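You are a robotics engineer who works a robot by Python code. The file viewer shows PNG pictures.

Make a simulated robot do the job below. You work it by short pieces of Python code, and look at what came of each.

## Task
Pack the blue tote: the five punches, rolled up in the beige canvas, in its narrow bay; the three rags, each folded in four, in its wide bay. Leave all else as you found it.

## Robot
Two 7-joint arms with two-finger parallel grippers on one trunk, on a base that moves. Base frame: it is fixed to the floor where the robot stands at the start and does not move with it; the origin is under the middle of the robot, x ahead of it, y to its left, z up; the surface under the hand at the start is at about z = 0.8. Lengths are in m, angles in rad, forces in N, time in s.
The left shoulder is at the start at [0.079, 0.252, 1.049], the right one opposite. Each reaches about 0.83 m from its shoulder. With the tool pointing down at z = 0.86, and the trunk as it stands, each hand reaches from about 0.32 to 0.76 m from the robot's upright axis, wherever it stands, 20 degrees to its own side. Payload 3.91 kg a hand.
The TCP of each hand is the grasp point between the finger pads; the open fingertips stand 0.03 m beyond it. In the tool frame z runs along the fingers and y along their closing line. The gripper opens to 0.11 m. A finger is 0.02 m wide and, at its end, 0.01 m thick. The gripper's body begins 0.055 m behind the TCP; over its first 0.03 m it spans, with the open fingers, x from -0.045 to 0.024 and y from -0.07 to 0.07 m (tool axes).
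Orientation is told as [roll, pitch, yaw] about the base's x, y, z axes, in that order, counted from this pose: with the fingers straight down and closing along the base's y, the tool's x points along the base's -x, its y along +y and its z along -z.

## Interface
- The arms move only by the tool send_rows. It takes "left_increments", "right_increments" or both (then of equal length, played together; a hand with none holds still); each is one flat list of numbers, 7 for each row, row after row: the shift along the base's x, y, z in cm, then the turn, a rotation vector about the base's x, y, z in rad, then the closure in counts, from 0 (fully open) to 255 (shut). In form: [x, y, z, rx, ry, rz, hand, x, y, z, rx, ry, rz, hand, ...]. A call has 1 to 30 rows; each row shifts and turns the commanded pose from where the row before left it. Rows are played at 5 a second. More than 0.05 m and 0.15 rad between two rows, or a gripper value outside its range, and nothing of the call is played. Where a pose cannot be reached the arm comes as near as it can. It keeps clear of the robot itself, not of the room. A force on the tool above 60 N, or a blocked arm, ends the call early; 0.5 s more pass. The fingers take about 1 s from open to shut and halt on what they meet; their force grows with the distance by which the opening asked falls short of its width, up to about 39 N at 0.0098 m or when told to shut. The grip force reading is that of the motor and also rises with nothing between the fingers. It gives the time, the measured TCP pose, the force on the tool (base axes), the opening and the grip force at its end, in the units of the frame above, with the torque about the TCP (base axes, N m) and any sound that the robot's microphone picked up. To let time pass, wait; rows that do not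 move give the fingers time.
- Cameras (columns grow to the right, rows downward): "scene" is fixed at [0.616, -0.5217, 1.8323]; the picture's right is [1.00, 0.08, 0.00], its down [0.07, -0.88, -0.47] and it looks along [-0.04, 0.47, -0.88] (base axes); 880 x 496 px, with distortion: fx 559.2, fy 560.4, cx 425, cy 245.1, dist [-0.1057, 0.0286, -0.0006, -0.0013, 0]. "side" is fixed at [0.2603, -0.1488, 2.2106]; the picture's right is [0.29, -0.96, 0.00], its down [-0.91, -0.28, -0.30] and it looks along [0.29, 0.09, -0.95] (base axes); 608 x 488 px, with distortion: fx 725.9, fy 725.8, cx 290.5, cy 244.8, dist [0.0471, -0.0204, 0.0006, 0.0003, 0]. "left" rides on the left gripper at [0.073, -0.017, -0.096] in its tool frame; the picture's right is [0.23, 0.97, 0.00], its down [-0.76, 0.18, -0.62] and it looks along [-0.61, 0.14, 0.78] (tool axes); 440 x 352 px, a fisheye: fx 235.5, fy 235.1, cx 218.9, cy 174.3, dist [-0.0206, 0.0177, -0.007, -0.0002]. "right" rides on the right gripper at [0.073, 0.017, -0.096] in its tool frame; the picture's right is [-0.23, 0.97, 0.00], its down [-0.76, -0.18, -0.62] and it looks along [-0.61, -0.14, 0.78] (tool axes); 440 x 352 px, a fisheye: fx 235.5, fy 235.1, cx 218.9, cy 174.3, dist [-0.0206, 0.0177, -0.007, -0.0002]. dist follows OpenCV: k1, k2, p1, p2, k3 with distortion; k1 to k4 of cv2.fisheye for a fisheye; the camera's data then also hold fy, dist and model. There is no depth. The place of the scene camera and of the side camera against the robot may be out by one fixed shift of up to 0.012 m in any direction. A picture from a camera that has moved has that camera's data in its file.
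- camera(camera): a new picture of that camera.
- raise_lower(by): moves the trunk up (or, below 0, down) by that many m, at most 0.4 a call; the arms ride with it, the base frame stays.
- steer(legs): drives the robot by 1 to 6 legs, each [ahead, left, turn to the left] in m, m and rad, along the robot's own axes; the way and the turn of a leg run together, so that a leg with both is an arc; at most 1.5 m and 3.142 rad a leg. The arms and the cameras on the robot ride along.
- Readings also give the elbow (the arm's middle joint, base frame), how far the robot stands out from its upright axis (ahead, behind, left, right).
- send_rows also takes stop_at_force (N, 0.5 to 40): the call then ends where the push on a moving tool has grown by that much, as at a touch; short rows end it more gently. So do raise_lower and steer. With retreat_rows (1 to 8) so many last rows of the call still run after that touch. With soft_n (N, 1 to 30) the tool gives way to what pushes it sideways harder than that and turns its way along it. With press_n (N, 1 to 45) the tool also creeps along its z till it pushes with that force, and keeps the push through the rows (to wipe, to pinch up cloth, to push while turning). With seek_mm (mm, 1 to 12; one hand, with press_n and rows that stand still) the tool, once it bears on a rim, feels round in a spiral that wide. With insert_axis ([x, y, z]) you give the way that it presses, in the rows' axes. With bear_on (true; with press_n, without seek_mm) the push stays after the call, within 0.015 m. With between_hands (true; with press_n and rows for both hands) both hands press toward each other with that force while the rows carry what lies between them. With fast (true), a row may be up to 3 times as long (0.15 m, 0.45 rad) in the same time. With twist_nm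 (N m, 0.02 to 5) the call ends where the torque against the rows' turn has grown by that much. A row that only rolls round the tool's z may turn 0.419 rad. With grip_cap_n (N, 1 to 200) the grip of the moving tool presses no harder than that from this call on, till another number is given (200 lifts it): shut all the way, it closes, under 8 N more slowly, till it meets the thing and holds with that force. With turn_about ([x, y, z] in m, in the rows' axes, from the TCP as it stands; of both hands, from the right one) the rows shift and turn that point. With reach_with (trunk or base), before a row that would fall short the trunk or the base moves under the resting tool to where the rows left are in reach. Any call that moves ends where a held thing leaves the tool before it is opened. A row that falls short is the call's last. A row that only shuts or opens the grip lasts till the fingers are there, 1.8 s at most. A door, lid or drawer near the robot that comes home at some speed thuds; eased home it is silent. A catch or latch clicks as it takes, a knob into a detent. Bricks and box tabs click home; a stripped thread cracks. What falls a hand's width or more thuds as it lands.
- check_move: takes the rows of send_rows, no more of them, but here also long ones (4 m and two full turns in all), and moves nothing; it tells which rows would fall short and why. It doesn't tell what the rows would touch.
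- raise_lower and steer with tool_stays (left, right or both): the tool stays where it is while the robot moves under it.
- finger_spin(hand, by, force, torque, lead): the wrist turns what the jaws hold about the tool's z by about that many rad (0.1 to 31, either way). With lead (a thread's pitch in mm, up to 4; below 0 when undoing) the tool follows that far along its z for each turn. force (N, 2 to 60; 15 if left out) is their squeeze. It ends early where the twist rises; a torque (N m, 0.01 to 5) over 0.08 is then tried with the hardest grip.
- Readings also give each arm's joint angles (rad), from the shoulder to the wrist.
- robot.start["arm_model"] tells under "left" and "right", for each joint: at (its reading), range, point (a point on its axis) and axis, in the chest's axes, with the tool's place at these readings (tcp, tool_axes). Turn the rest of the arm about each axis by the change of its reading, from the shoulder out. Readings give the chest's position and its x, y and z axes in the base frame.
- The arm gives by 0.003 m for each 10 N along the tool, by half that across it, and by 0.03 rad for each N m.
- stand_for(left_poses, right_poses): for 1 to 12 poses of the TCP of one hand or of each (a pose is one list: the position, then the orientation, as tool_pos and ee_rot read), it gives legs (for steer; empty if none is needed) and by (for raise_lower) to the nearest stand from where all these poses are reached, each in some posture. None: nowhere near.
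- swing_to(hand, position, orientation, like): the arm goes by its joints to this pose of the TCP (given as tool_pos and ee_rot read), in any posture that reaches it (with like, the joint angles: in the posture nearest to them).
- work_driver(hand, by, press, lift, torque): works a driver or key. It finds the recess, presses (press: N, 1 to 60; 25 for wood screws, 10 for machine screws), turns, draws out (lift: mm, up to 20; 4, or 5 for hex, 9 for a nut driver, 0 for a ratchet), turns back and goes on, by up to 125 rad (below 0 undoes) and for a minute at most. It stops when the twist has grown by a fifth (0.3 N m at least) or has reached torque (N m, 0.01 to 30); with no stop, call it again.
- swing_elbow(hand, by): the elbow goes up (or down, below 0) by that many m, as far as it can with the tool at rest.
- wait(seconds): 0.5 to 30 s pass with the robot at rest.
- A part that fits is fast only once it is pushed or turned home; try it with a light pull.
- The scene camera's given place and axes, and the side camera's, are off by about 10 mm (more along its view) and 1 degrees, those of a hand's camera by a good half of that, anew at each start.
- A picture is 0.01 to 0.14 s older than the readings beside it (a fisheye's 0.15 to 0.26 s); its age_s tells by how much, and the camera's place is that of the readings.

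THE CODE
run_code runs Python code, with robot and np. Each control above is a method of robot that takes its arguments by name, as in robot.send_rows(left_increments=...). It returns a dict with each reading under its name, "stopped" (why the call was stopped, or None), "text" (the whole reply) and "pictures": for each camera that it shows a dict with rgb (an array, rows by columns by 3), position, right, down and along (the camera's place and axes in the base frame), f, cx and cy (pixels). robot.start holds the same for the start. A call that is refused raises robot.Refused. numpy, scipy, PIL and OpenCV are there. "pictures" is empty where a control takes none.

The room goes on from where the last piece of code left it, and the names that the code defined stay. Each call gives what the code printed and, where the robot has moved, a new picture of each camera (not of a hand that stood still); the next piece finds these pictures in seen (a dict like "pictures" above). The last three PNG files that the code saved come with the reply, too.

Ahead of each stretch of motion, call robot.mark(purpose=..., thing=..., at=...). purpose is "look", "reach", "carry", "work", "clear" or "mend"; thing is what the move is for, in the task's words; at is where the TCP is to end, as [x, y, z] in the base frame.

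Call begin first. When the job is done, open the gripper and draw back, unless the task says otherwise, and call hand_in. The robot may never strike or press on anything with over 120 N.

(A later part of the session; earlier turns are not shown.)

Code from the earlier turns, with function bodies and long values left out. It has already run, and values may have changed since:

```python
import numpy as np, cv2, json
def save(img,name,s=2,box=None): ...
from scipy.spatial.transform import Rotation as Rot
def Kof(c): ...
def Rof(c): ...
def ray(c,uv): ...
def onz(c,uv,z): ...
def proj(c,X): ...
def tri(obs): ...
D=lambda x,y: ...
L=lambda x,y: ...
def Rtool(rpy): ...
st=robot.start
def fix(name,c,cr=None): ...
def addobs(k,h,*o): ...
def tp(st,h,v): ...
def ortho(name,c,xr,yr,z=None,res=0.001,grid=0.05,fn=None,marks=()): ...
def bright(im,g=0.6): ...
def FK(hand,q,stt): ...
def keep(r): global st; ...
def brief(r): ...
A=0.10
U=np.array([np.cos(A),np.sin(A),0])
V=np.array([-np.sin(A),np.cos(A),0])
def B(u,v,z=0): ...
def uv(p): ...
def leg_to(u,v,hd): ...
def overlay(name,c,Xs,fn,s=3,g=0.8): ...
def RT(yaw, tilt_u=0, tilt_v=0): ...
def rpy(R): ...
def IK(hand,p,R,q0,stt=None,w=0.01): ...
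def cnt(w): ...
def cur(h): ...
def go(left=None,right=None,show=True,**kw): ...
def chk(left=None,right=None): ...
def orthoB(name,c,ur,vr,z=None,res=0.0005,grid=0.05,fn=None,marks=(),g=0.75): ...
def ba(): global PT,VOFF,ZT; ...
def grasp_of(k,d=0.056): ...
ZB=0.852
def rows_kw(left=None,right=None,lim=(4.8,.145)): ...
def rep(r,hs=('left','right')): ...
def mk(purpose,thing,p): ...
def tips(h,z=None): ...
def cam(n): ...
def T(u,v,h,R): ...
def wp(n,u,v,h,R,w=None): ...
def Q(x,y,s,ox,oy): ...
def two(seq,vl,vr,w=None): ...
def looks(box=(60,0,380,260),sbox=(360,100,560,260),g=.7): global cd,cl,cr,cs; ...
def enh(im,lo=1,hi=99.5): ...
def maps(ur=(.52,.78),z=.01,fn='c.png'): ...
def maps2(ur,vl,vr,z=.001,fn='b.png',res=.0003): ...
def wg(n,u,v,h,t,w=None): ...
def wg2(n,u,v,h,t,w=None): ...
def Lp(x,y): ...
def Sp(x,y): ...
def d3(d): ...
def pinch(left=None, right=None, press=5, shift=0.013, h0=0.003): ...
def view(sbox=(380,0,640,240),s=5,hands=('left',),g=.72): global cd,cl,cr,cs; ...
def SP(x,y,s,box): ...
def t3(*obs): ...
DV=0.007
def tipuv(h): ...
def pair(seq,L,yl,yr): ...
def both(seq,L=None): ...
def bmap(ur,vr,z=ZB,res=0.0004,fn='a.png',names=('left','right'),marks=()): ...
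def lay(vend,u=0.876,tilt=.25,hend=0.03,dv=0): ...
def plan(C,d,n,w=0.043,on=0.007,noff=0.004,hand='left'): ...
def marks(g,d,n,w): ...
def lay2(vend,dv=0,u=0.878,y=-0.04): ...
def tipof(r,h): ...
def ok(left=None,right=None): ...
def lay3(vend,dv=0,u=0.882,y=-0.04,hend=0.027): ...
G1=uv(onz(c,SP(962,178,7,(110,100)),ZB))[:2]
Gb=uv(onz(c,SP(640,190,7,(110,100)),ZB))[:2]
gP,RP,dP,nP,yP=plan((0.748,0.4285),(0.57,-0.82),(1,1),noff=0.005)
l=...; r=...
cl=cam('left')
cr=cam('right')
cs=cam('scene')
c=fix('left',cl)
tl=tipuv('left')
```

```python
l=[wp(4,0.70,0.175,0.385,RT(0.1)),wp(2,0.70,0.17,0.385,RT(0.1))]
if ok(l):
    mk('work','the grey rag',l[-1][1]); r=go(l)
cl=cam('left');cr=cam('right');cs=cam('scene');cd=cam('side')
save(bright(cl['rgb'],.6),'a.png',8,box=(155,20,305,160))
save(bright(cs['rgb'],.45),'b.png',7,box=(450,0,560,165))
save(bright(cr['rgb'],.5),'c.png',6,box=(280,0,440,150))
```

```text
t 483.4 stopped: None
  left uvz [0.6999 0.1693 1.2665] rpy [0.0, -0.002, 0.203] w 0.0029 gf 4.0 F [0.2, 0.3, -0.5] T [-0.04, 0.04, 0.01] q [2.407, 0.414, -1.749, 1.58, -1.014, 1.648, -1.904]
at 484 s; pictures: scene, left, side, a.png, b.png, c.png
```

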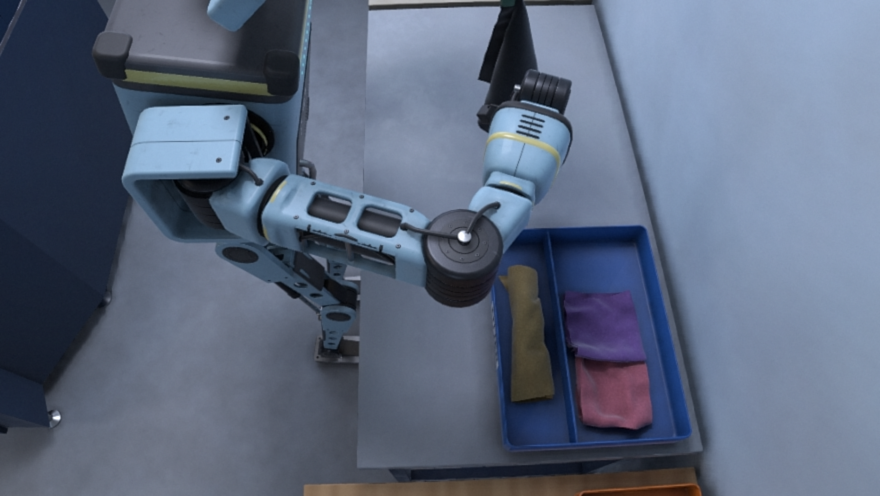

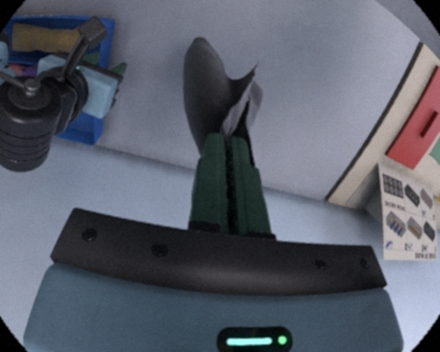

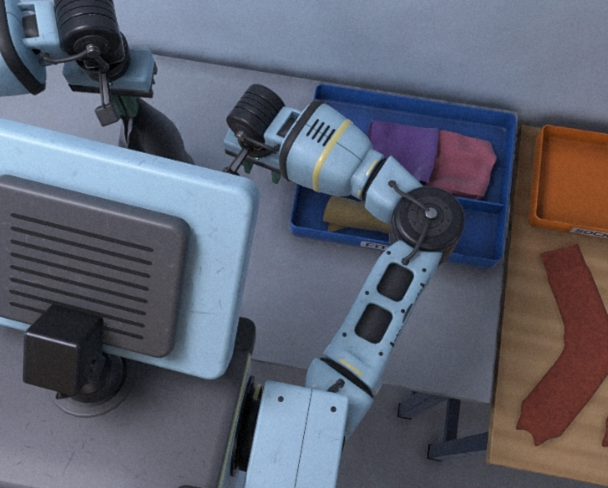

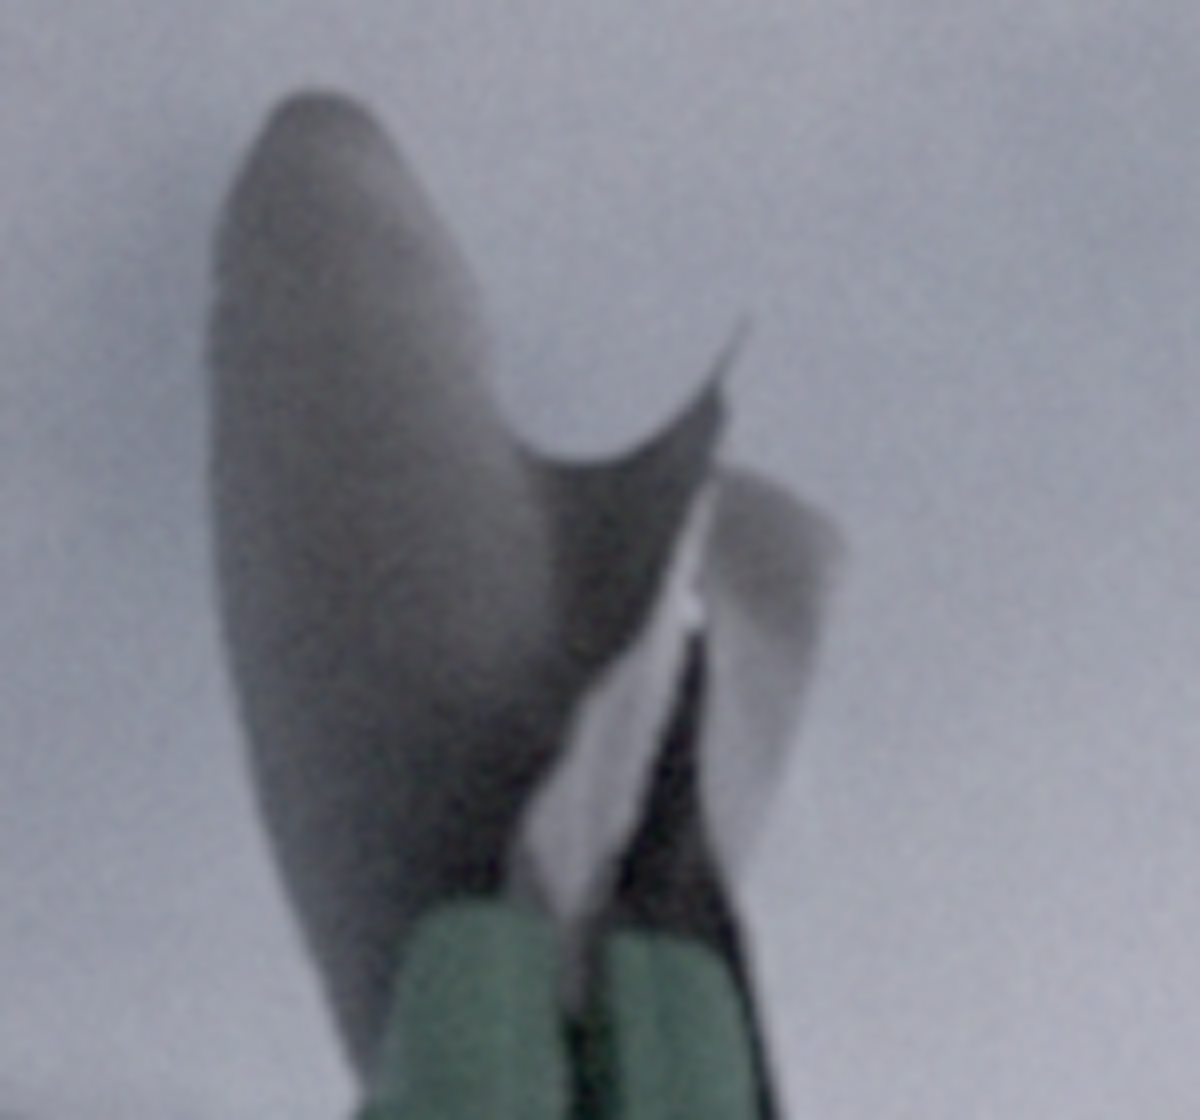

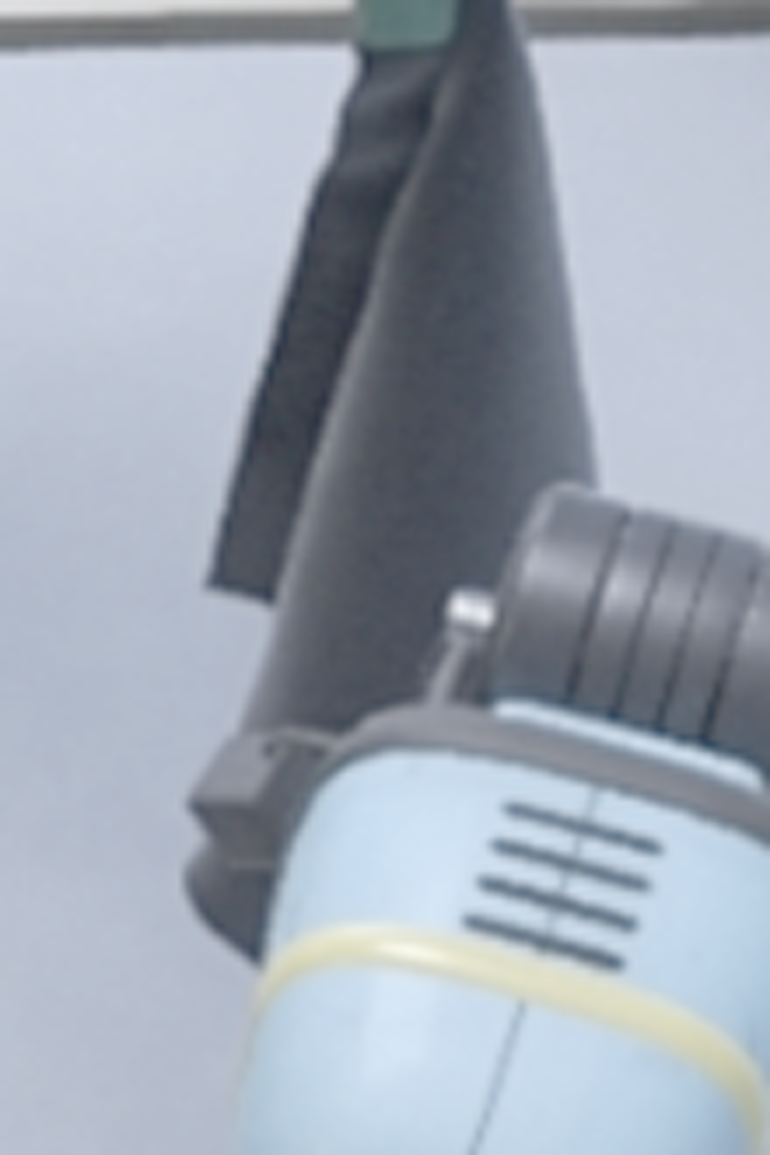

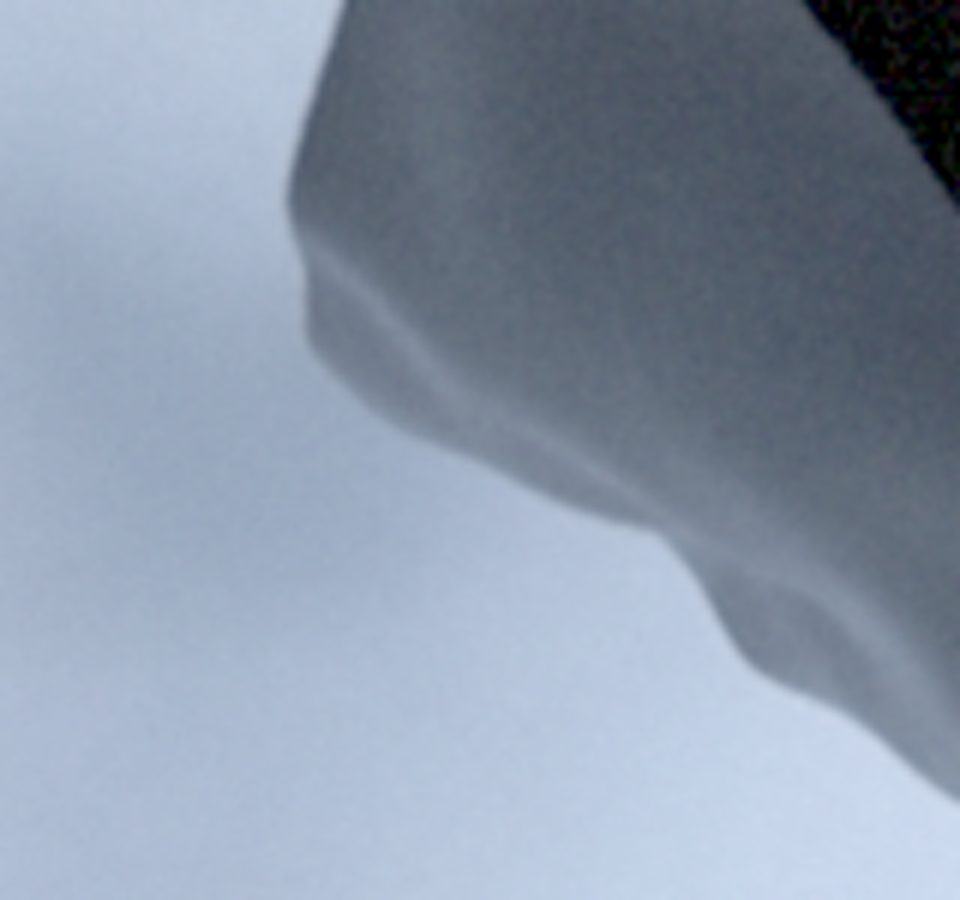

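```python
print('G2',t3(('left',cl,SP(750,315,8,(155,20))),('scene',cs,SP(207,585,7,(450,0)))))
print('lobe',t3(('left',cl,SP(315,90,8,(155,20))),('scene',cs,SP(187,880,7,(450,0)))))
print('lobe',t3(('left',cl,SP(290,100,8,(155,20))),('right',cr,SP(290,195,6,(280,0)))))
c=fix('left',cl)
for nm,px,hs in [('valley',(590,462),(0.10,0.12)),('left lobe',(845,545),(0.10,0.13,0.16)),('left lobe near',(725,465),(0.10,0.13,0.16)),('right side',(210,330),(0.03,0.08)),('lobe tip',(315,90),(0.03,0.06,0.09))]:
    print(nm,[np.round(uv(onz(c,SP(*px,8,(155,20)),ZB+h))-[0,0,ZB],3) for h in hs])
c=fix('right',cr)
for px in [(290,195),(310,345),(660,530),(750,660),(955,800)]:
    print(px,[np.round(uv(onz(c,SP(*px,6,(280,0)),ZB+h))-[0,0,ZB],3) for h in (0.03,0.06,0.09,0.12)])
save(bright(cd['rgb'],.5),'a.png',9,box=(95,80,215,175))
```

```text
G2 (array([0.6729, 0.2021, 1.0102]), np.float64(0.4))
lobe (array([0.6605, 0.1119, 0.9883]), np.float64(0.9))
lobe (array([0.6887, 0.0986, 0.9295]), np.float64(24.4))
valley [array([0.725, 0.191, 0.1  ]), array([0.721, 0.188, 0.12 ])]
left lobe [array([0.725, 0.252, 0.1  ]), array([0.717, 0.244, 0.13 ]), array([0.71 , 0.236, 0.16 ])]
left lobe near [array([0.716, 0.219, 0.1  ]), array([0.71 , 0.214, 0.13 ]), array([0.703, 0.208, 0.16 ])]
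right side [array([0.737, 0.096, 0.03 ]), array([0.725, 0.1  , 0.08 ])]
lobe tip [array([0.669, 0.103, 0.03 ]), array([0.666, 0.106, 0.06 ]), array([0.663, 0.108, 0.09 ])]
(290, 195) [array([0.719, 0.115, 0.03 ]), array([0.713, 0.103, 0.06 ]), array([0.707, 0.091, 0.09 ]), array([0.701, 0.078, 0.12 ])]
(310, 345) [array([0.746, 0.111, 0.03 ]), array([0.737, 0.1  , 0.06 ]), array([0.727, 0.088, 0.09 ]), array([0.718, 0.076, 0.12 ])]
(660, 530) [array([0.802, 0.184, 0.03 ]), array([0.786, 0.163, 0.06 ]), array([0.769, 0.142, 0.09 ]), array([0.753, 0.121, 0.12 ])]
(750, 660) [array([0.839, 0.209, 0.03 ]), array([0.818, 0.185, 0.06 ]), array([0.797, 0.16 , 0.09 ]), array([0.776, 0.136, 0.12 ])]
(955, 800) [array([0.903, 0.29 , 0.03 ]), array([0.874, 0.255, 0.06 ]), array([0.845, 0.221, 0.09 ]), array([0.815, 0.186, 0.12 ])]
at 484 s; pictures: a.png
```

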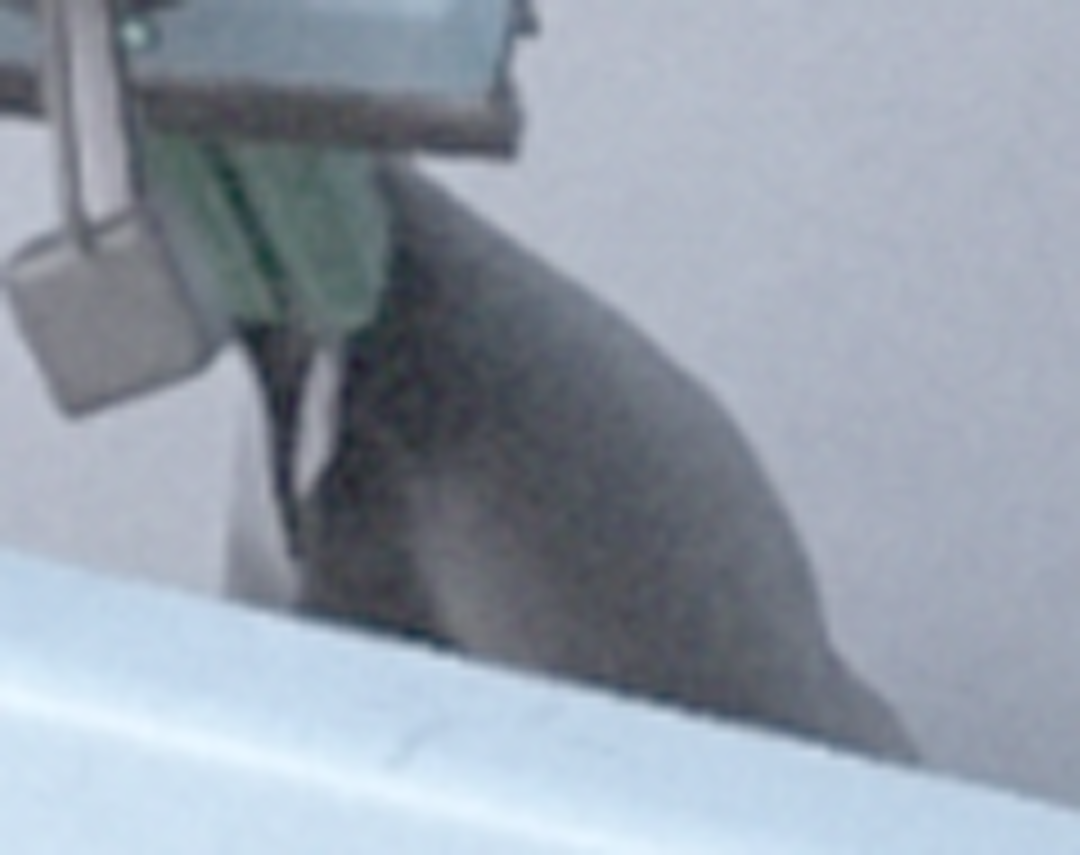

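```python
def RH(yaw,tilt):
    return Rot.from_rotvec((-np.sin(yaw)*U+np.cos(yaw)*V)*tilt).as_matrix()@RT(yaw)
ya=0.40; ad=np.array([np.cos(ya),np.sin(ya)]); G2=np.array([0.72,0.129])
l=[wp(4,0.715,0.16,0.385,RT(0.25)),wp(6,0.76,0.12,0.385,RT(0.6))]
r_=[wp(4,0.675,0.0,0.16,RH(0.05,-0.3),0.04),wp(6,*(G2-0.04*ad),0.172,RH(ya,-0.75),0.04)]
print(ok(l,r_+[wp(3,*(G2+0.022*ad),0.17,RH(ya,-0.75),0.04)]))
```

```text
True
at 488 s; pictures: scene, side
```

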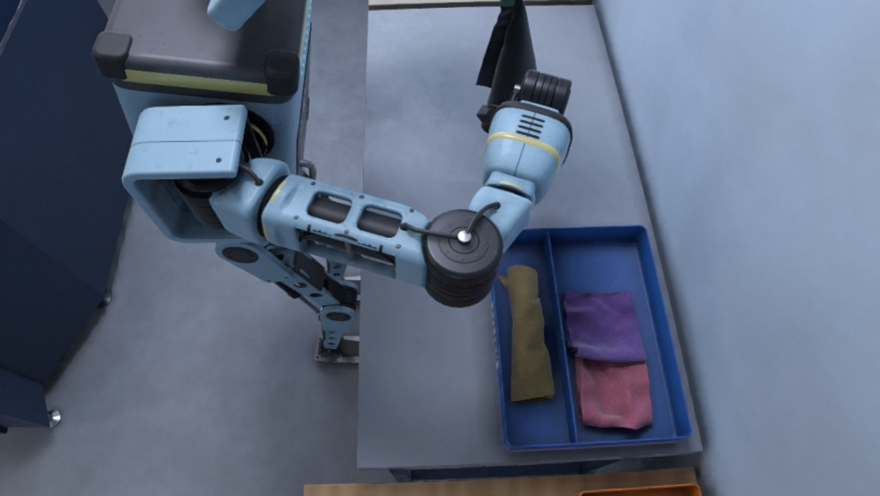

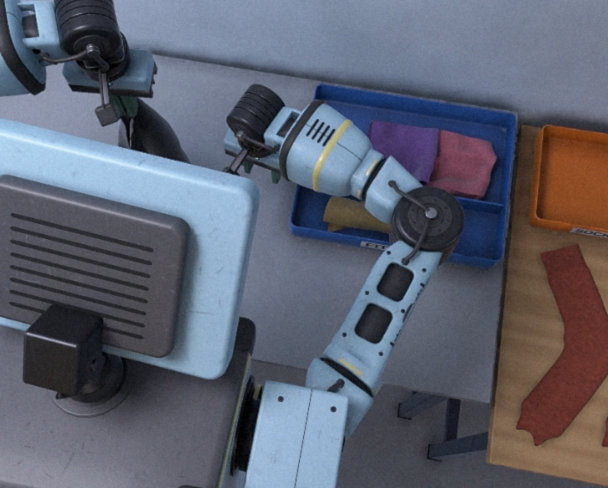

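```python
l=[wp(3,0.72,0.16,0.385,RT(0.25)),wp(5,0.76,0.12,0.385,RT(0.6)),wp(3,0.76,0.12,0.385,RT(0.6))]
r_=[wp(3,0.66,-0.02,0.155,RH(0.0,-0.25),0.04),wp(5,0.64,0.07,0.17,RH(0.33,-0.68),0.04),wp(3,*(G2-0.04*ad),0.172,RH(ya,-0.75),0.04)]
if ok(l,r_):
    mk('reach','the grey rag',T(*(G2+0.022*ad),0.17,RH(ya,-0.75))); r=go(l,r_)
import time; time.sleep(1.0)
cl=cam('left');cr=cam('right');cs=cam('scene');cd=cam('side')
save(bright(cl['rgb'],.6),'a.png',7,box=(140,0,320,160))
save(bright(cs['rgb'],.45),'b.png',7,box=(460,10,600,185))
save(bright(cr['rgb'],.55),'c.png',3)
```

```text
t 491.5 stopped: None
  left uvz [0.76   0.1203 1.2674] rpy [0.002, -0.002, 0.701] w 0.0029 gf 4.8 F [0.2, 0.5, -0.5] T [-0.07, 0.04, 0.0] q [2.393, 0.175, -1.838, 1.206, -0.976, 1.651, -1.566]
  right uvz [0.6636 0.1059 1.0455] rpy [0.002, -0.757, 0.499] w 0.0403 gf 0.1 F [-0.1, 0.1, 0.1] T [0.0, 0.01, -0.01] q [1.831, 0.283, -1.777, 2.189, -2.431, 1.4, -1.489]
at 493 s; pictures: scene, right, left, side, a.png, b.png, c.png
```

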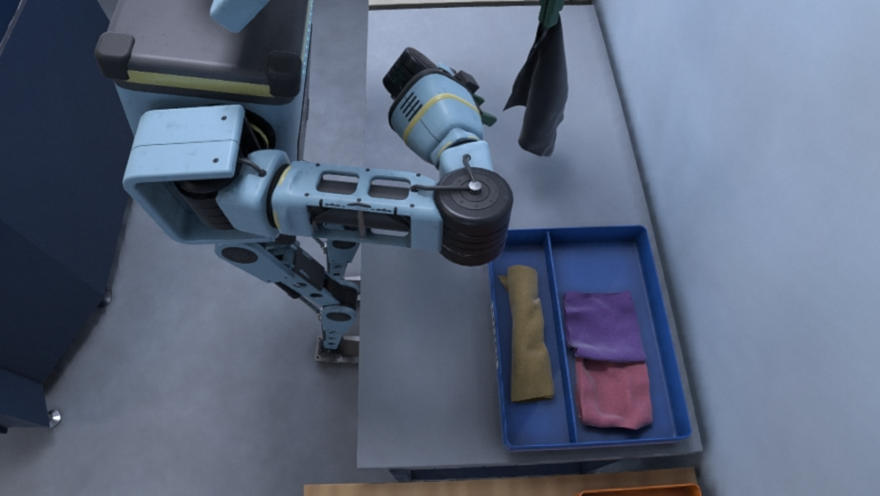

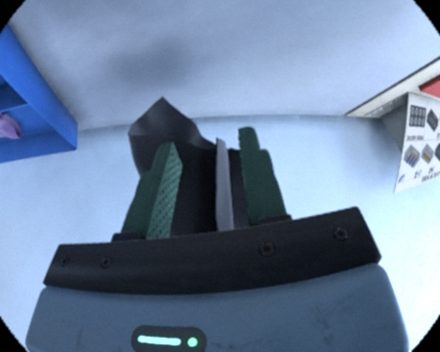

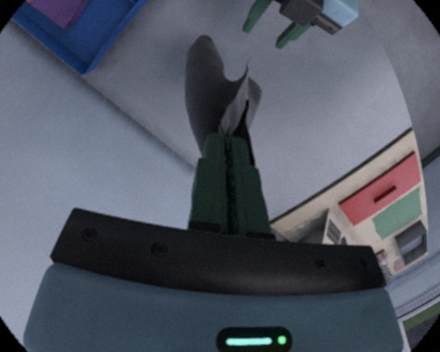

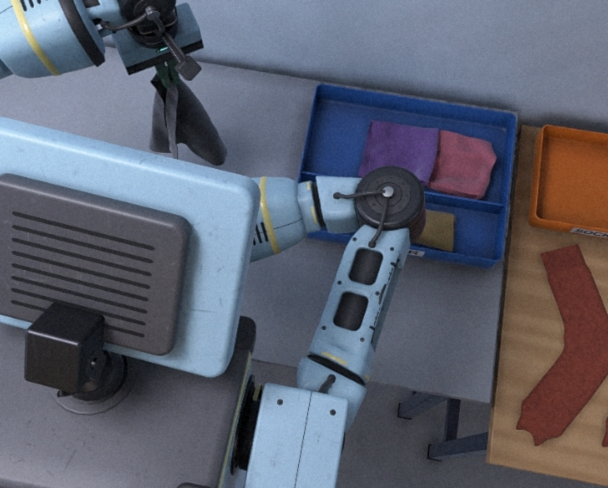

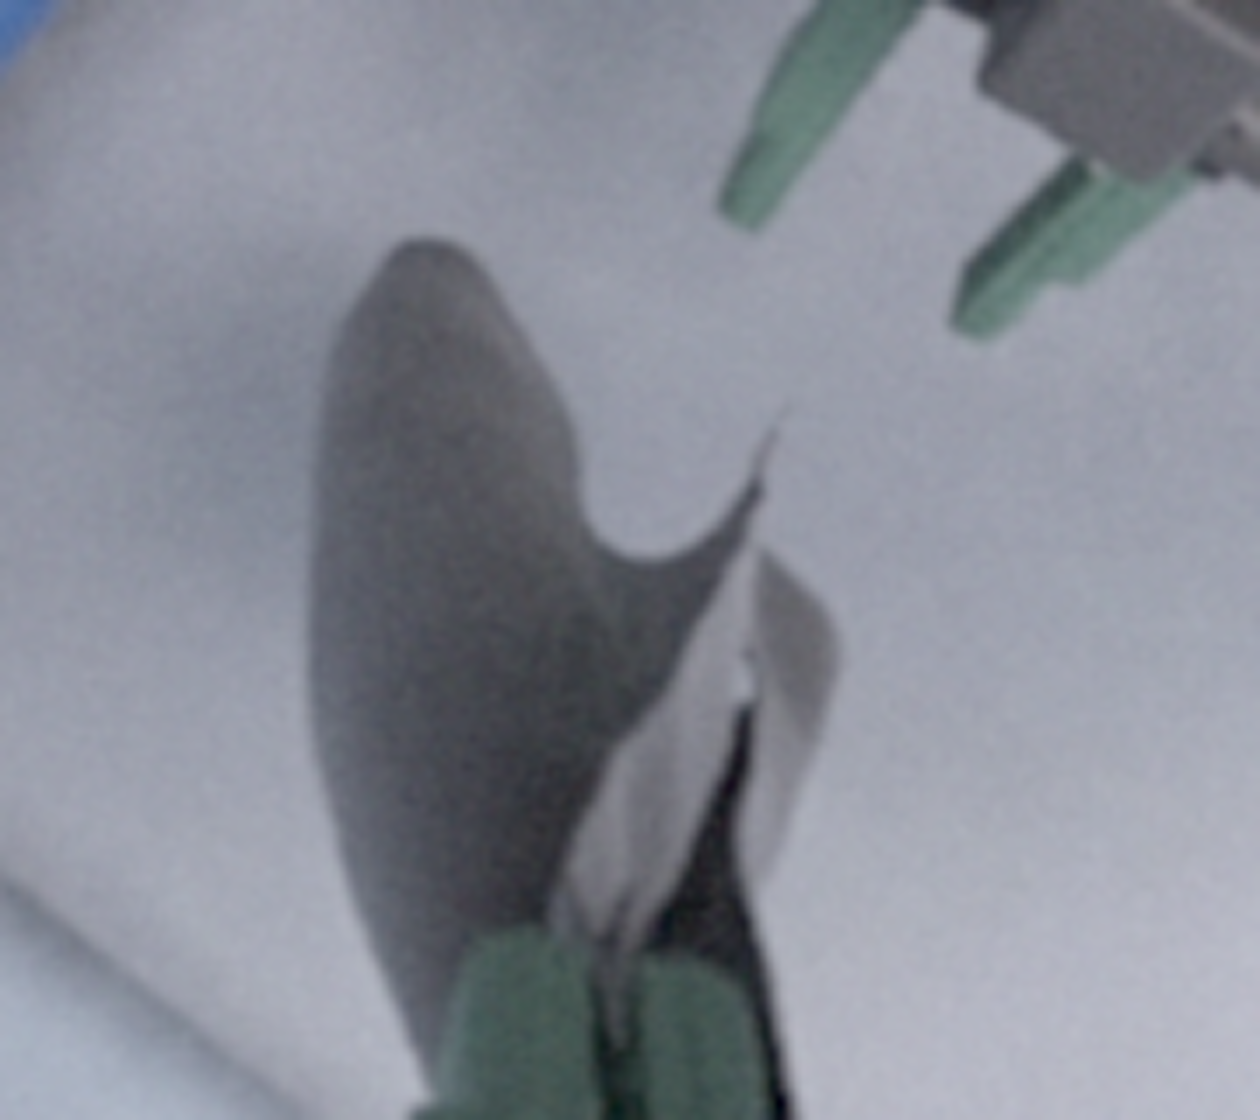

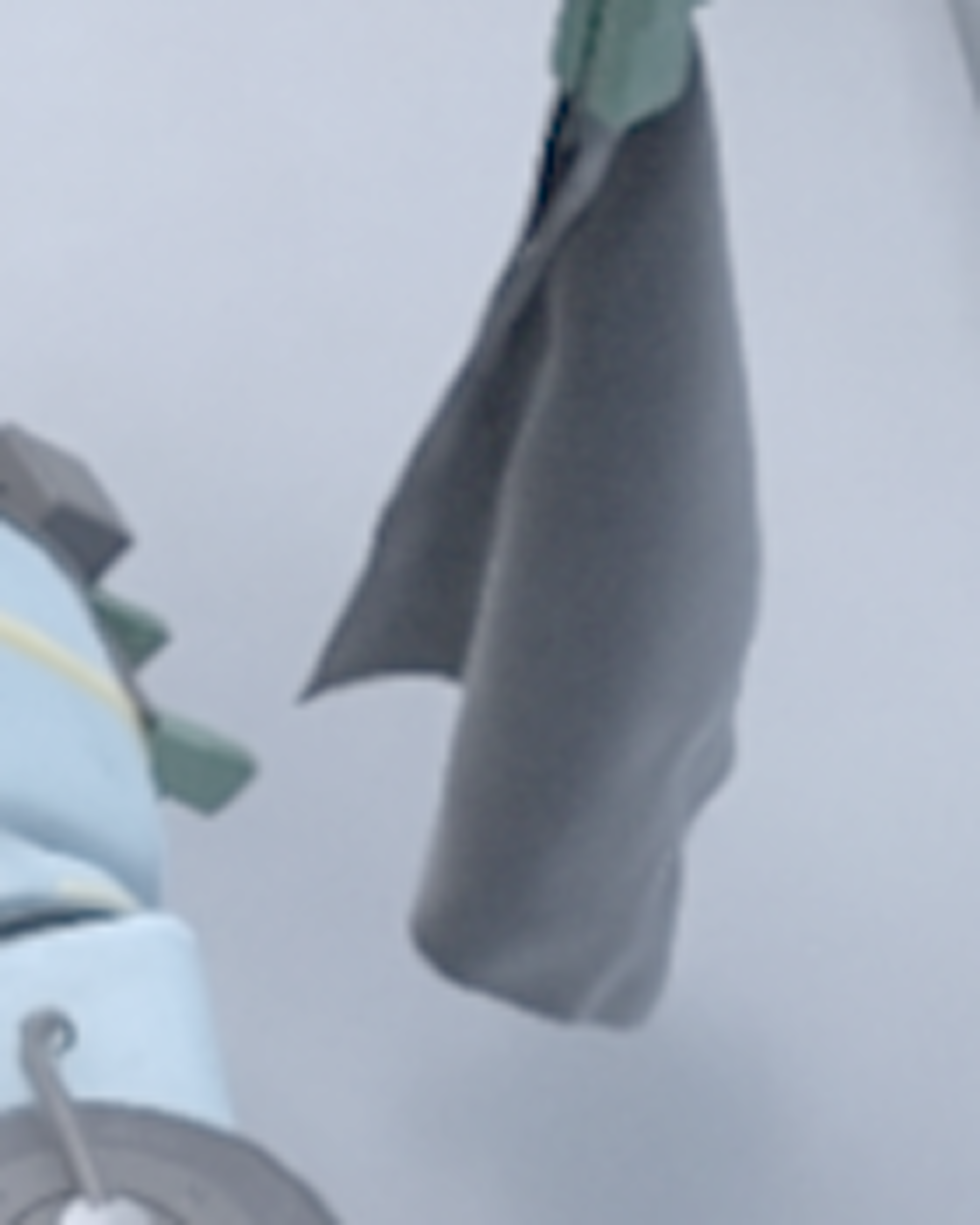

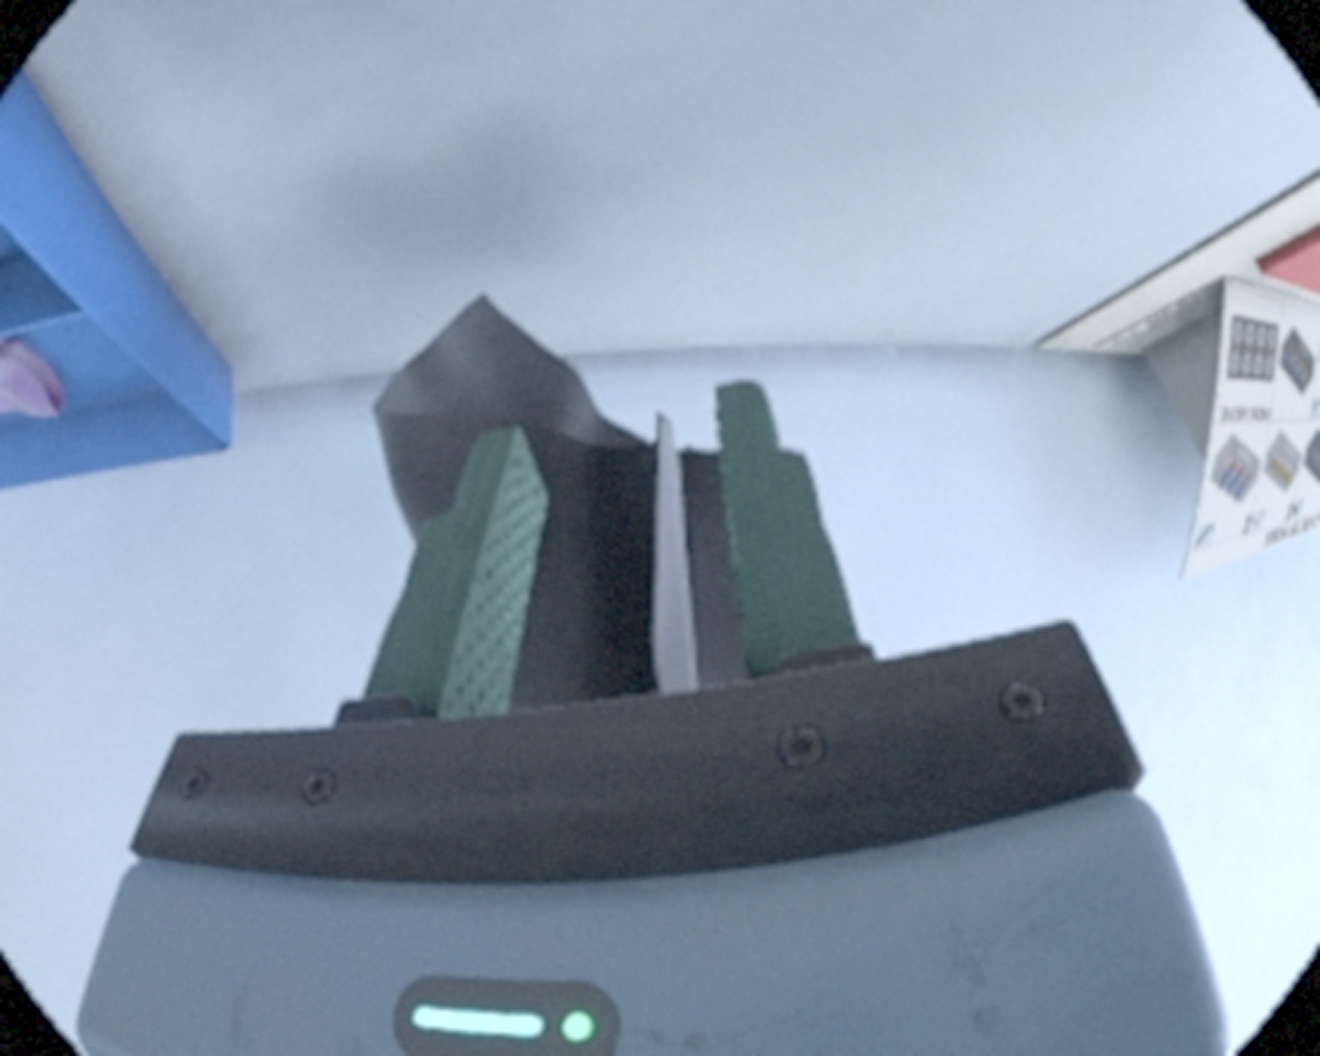

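```python
a=('left',cl,SP(790,405,7,(140,0)));b=('scene',cs,SP(297,702,7,(460,10)));c_=('right',cr,SP(661,412,3,(0,0)))
print(t3(a,b),t3(a,c_),t3(b,c_))
print('right finger',t3(('left',cl,SP(738,222,7,(140,0))),('scene',cs,SP(235,792,7,(460,10)))))
print('left finger',t3(('left',cl,SP(968,332,7,(140,0))),('scene',cs,SP(150,660,7,(460,10)))))
p,R=cur('right'); print([uv(p+0.03*R[:,2]+s*0.025*R[:,1]).round(4) for s in(-1,1)])
c=fix('left',cl)
for px in [(790,405),(755,490),(700,545),(650,560),(765,550)]: print(px,uv(onz(c,SP(*px,7,(140,0)),ZB+0.16)).round(4))
```

```text
(array([0.7145, 0.1411, 0.9985]), np.float64(0.2)) (array([0.7155, 0.1356, 1.0065]), np.float64(4.5)) (array([0.7123, 0.1318, 1.0078]), np.float64(1.1))
right finger (array([0.6944, 0.1016, 1.0068]), np.float64(1.1))
left finger (array([0.6734, 0.1515, 1.0052]), np.float64(0.3))
[array([0.6923, 0.0909, 1.0237]), array([0.6728, 0.137 , 1.0237])]
(790, 405) [0.7146 0.138  1.012 ]
(755, 490) [0.7328 0.1477 1.012 ]
(700, 545) [0.7501 0.1495 1.012 ]
(650, 560) [0.7605 0.1448 1.012 ]
(765, 550) [0.7402 0.1597 1.012 ]
at 493 s; pictures: none, as the robot has not moved
```

```python
Rg=RH(0.42,-0.75); ad=np.array([np.cos(.42),np.sin(.42)]); tg=np.array([0.713,0.130])+0.026*ad
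mk('reach','the grey rag',T(*tg,0.168,Rg))
r=go(right=[wp(4,*tg,0.168,Rg,0.03),wp(4,*tg,0.168,Rg,0.0)])
cl=cam('left');cr=cam('right');cs=cam('scene');cd=cam('side')
save(bright(cl['rgb'],.6),'a.png',7,box=(140,0,320,160))
save(bright(cs['rgb'],.45),'b.png',7,box=(460,10,600,185))
save(bright(cr['rgb'],.55),'c.png',3,box=(0,0,440,270))
```

```text
t 495.7 stopped: None
  right uvz [0.7181 0.1321 1.0421] rpy [0.008, -0.747, 0.515] w 0.0018 gf 39.5 F [-0.3, -0.1, 0.6] T [-0.02, 0.03, 0.0] q [1.826, 0.236, -1.766, 1.962, -2.381, 1.255, -1.632]
at 496 s; pictures: scene, right, side, a.png, b.png, c.png
```

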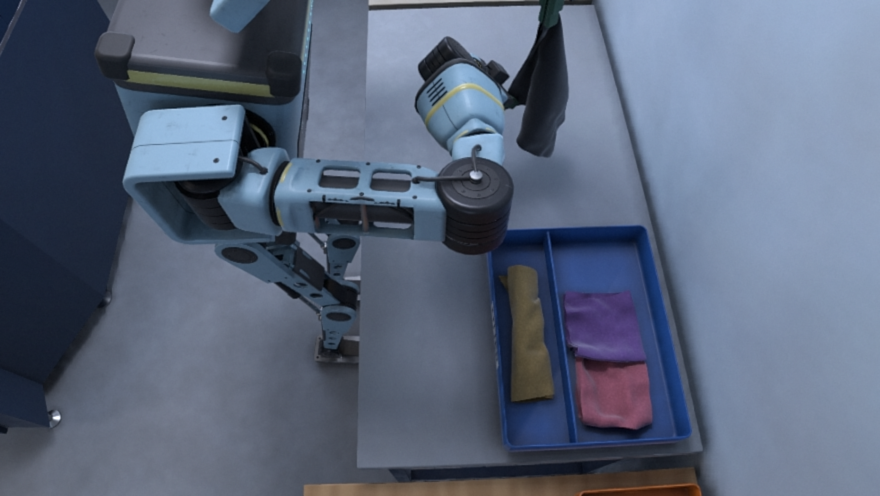

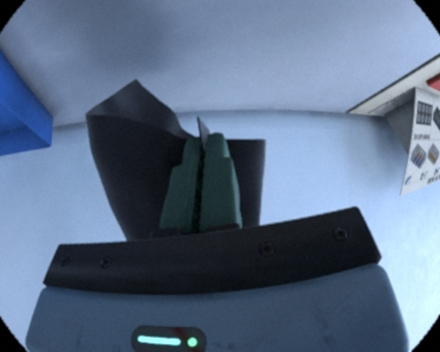

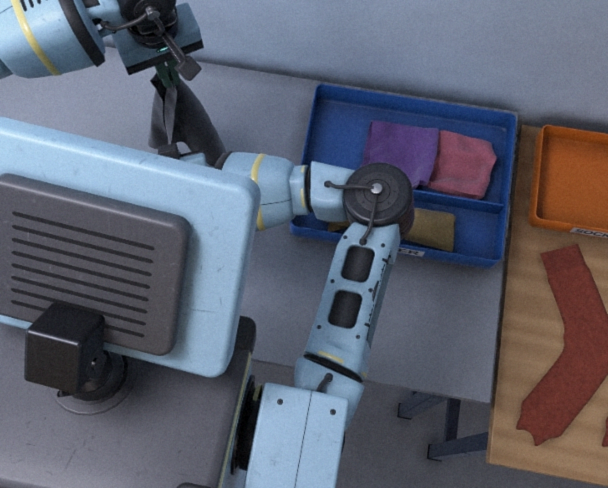

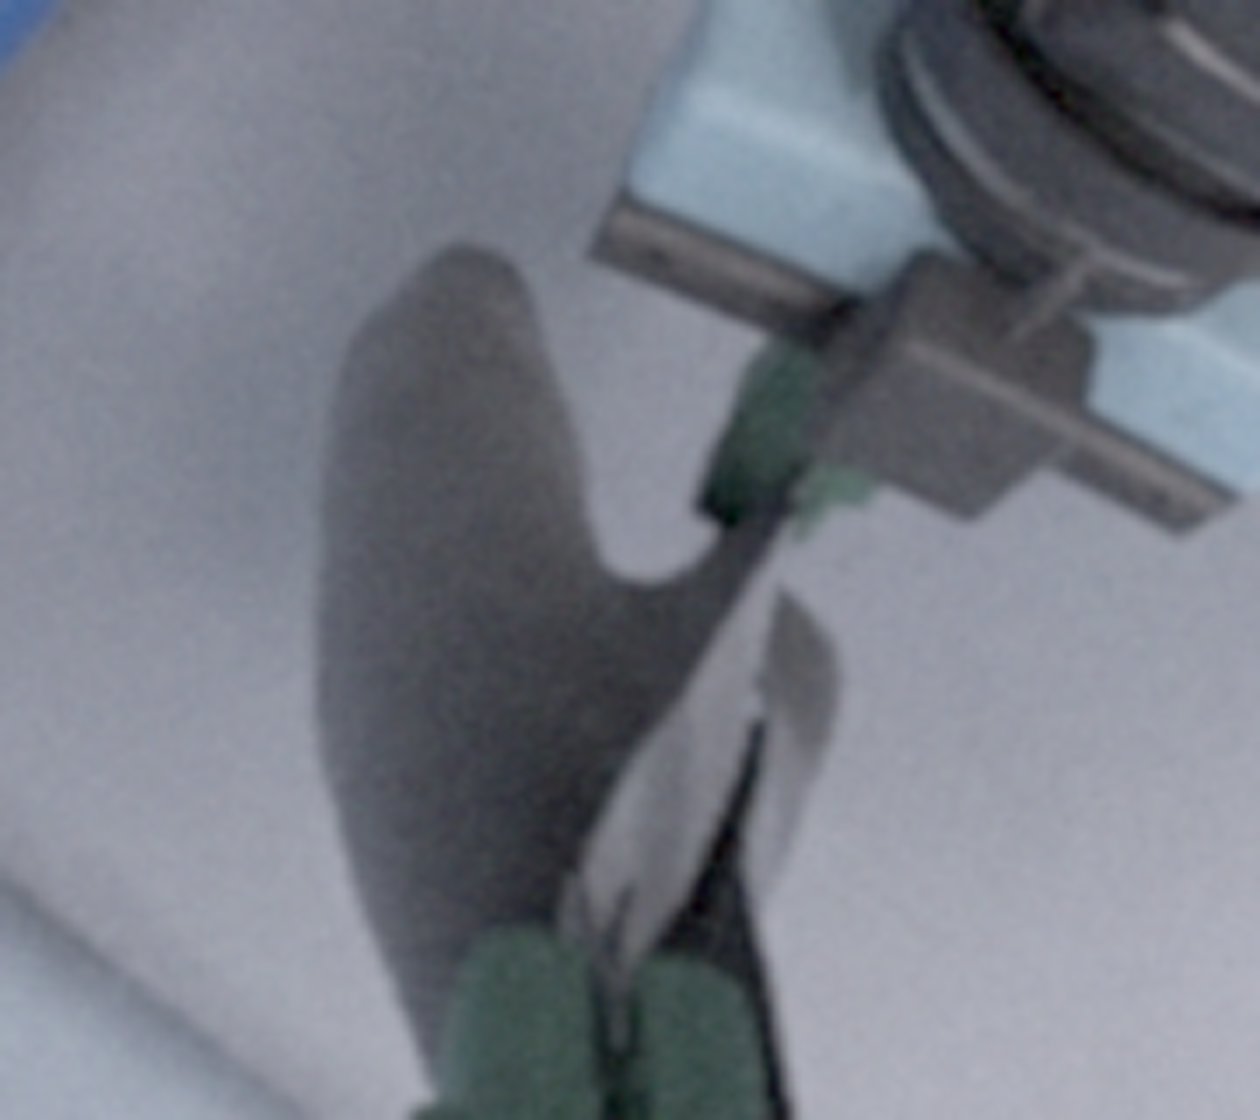

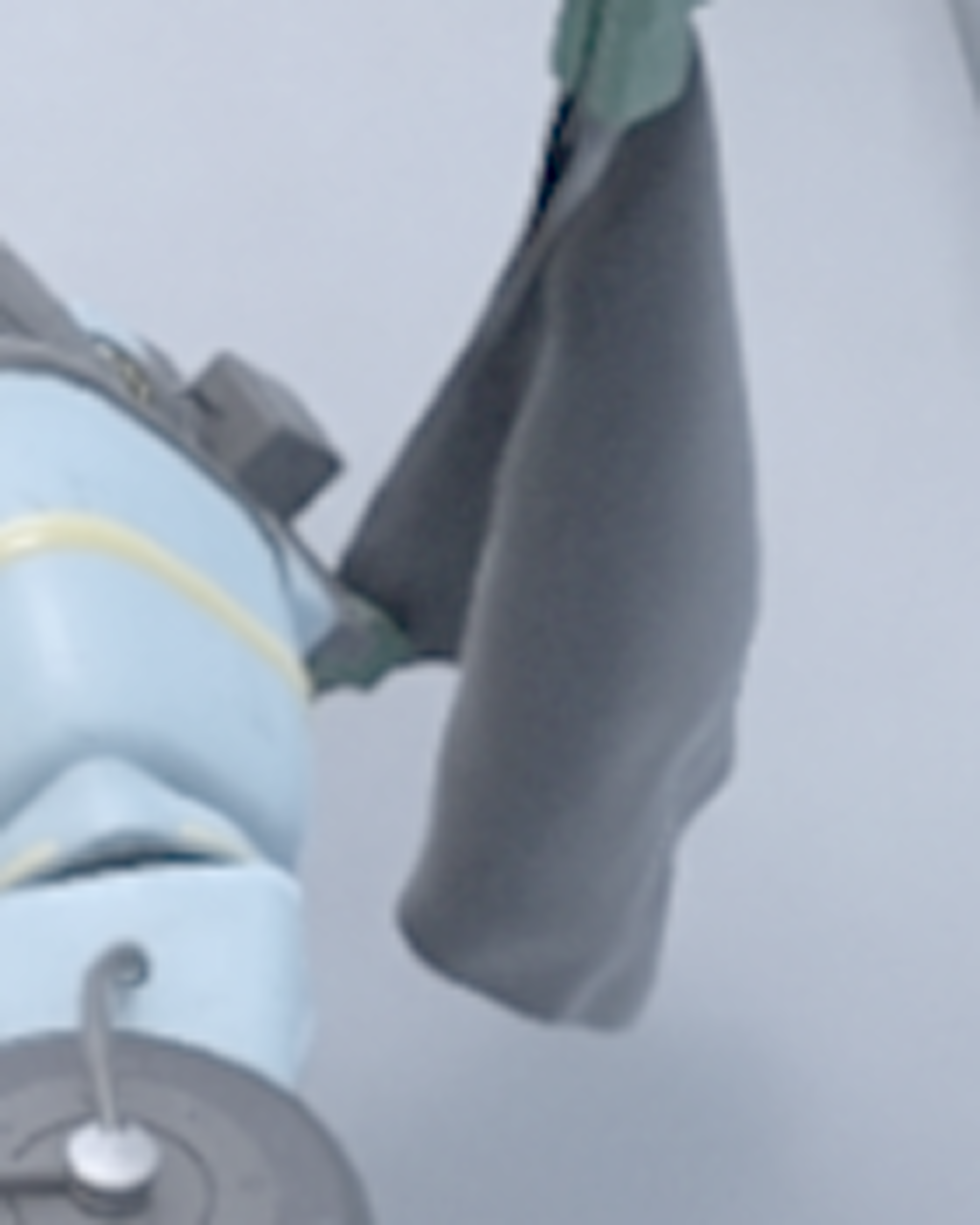

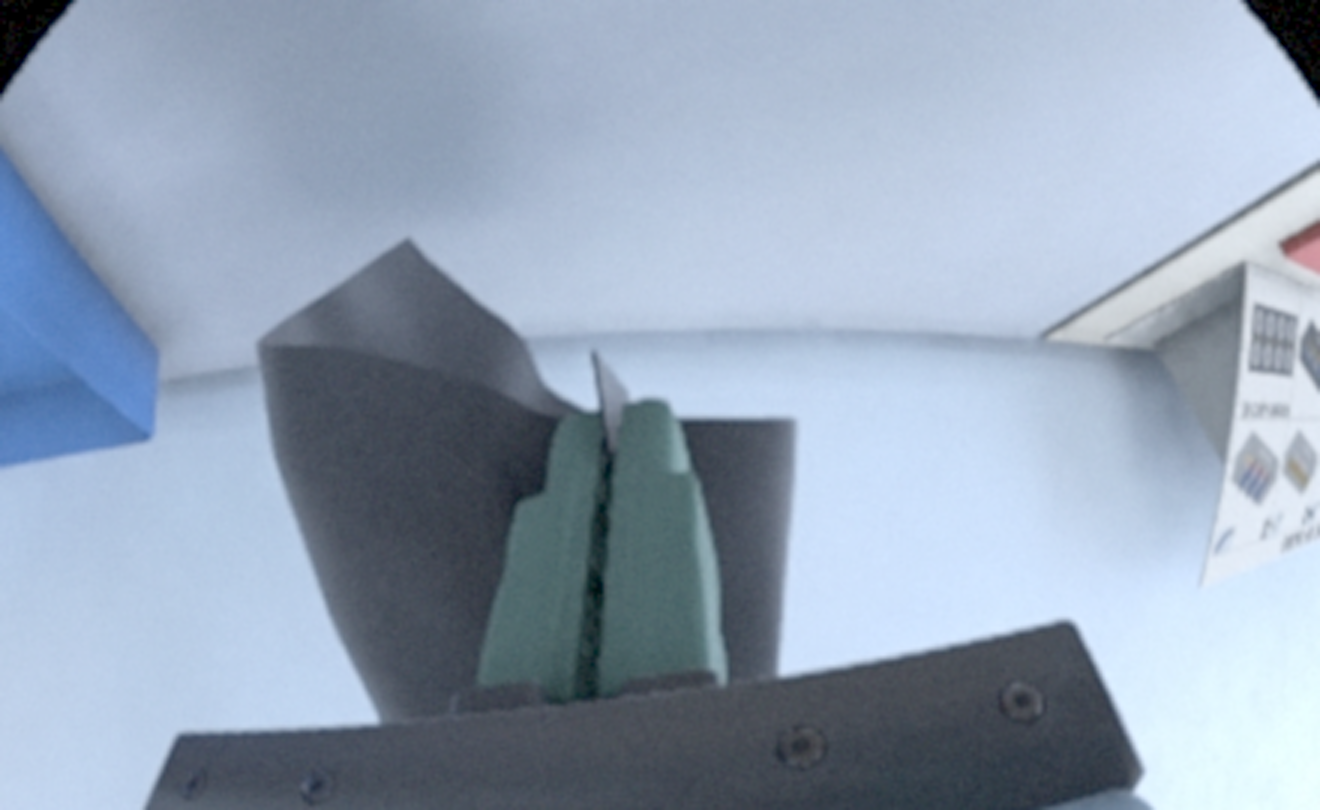

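```python
def pair2(seq,L):
    l=[];r_=[]
    for n,c,d,Rl,Rr in seq:
        c=np.array(c,float);d=np.array(d,float);d/=np.linalg.norm(d)
        l.append(wp(n,*(c+d*L/2+[0,DV,0]),Rl)); r_.append(wp(n,*(c-d*L/2),Rr))
    return l,r_
YR=0.9
l,r_=pair2([(3,(0.73,0.125,0.285),(0.1,0.4,0.9),RT(0.45),RH(0.5,-0.7)),(3,(0.68,0.125,0.30),(0.08,0.85,0.52),RT(0.25),RH(0.65,-0.48)),(3,(0.60,0.125,0.305),(0.03,0.99,0.12),RT(0.08),RH(0.8,-0.18)),(3,(0.535,0.125,0.305),(0,1,0),RT(0),RT(YR))],0.198)
if ok(l,r_):
    mk('work','the grey rag',r_[-1][1]); r=go(l,r_)
cl=cam('left');cr=cam('right');cs=cam('scene');cd=cam('side')
save(np.vstack([bright(cl['rgb'],.6)[:230],bright(cr['rgb'],.6)[:260]]),'a.png',2.6)
```

```text
t 498.8 stopped: None
  left uvz [0.5347 0.2316 1.1866] rpy [-0.011, 0.003, 0.103] w 0.0031 gf 5.1 F [0.8, -4.5, 0.5] T [-0.15, -0.02, 0.03] q [2.47, 0.766, -1.747, 2.36, -1.012, 1.445, -1.623]
  right uvz [0.5333 0.0267 1.1872] rpy [-0.006, -0.003, 1.003] w 0.0018 gf 39.1 F [-0.9, 4.5, -1.1] T [-0.07, 0.02, 0.02] q [2.238, 0.407, -1.501, 2.192, -1.103, 1.532, -2.253]
at 499 s; pictures: scene, right, left, side, a.png
```

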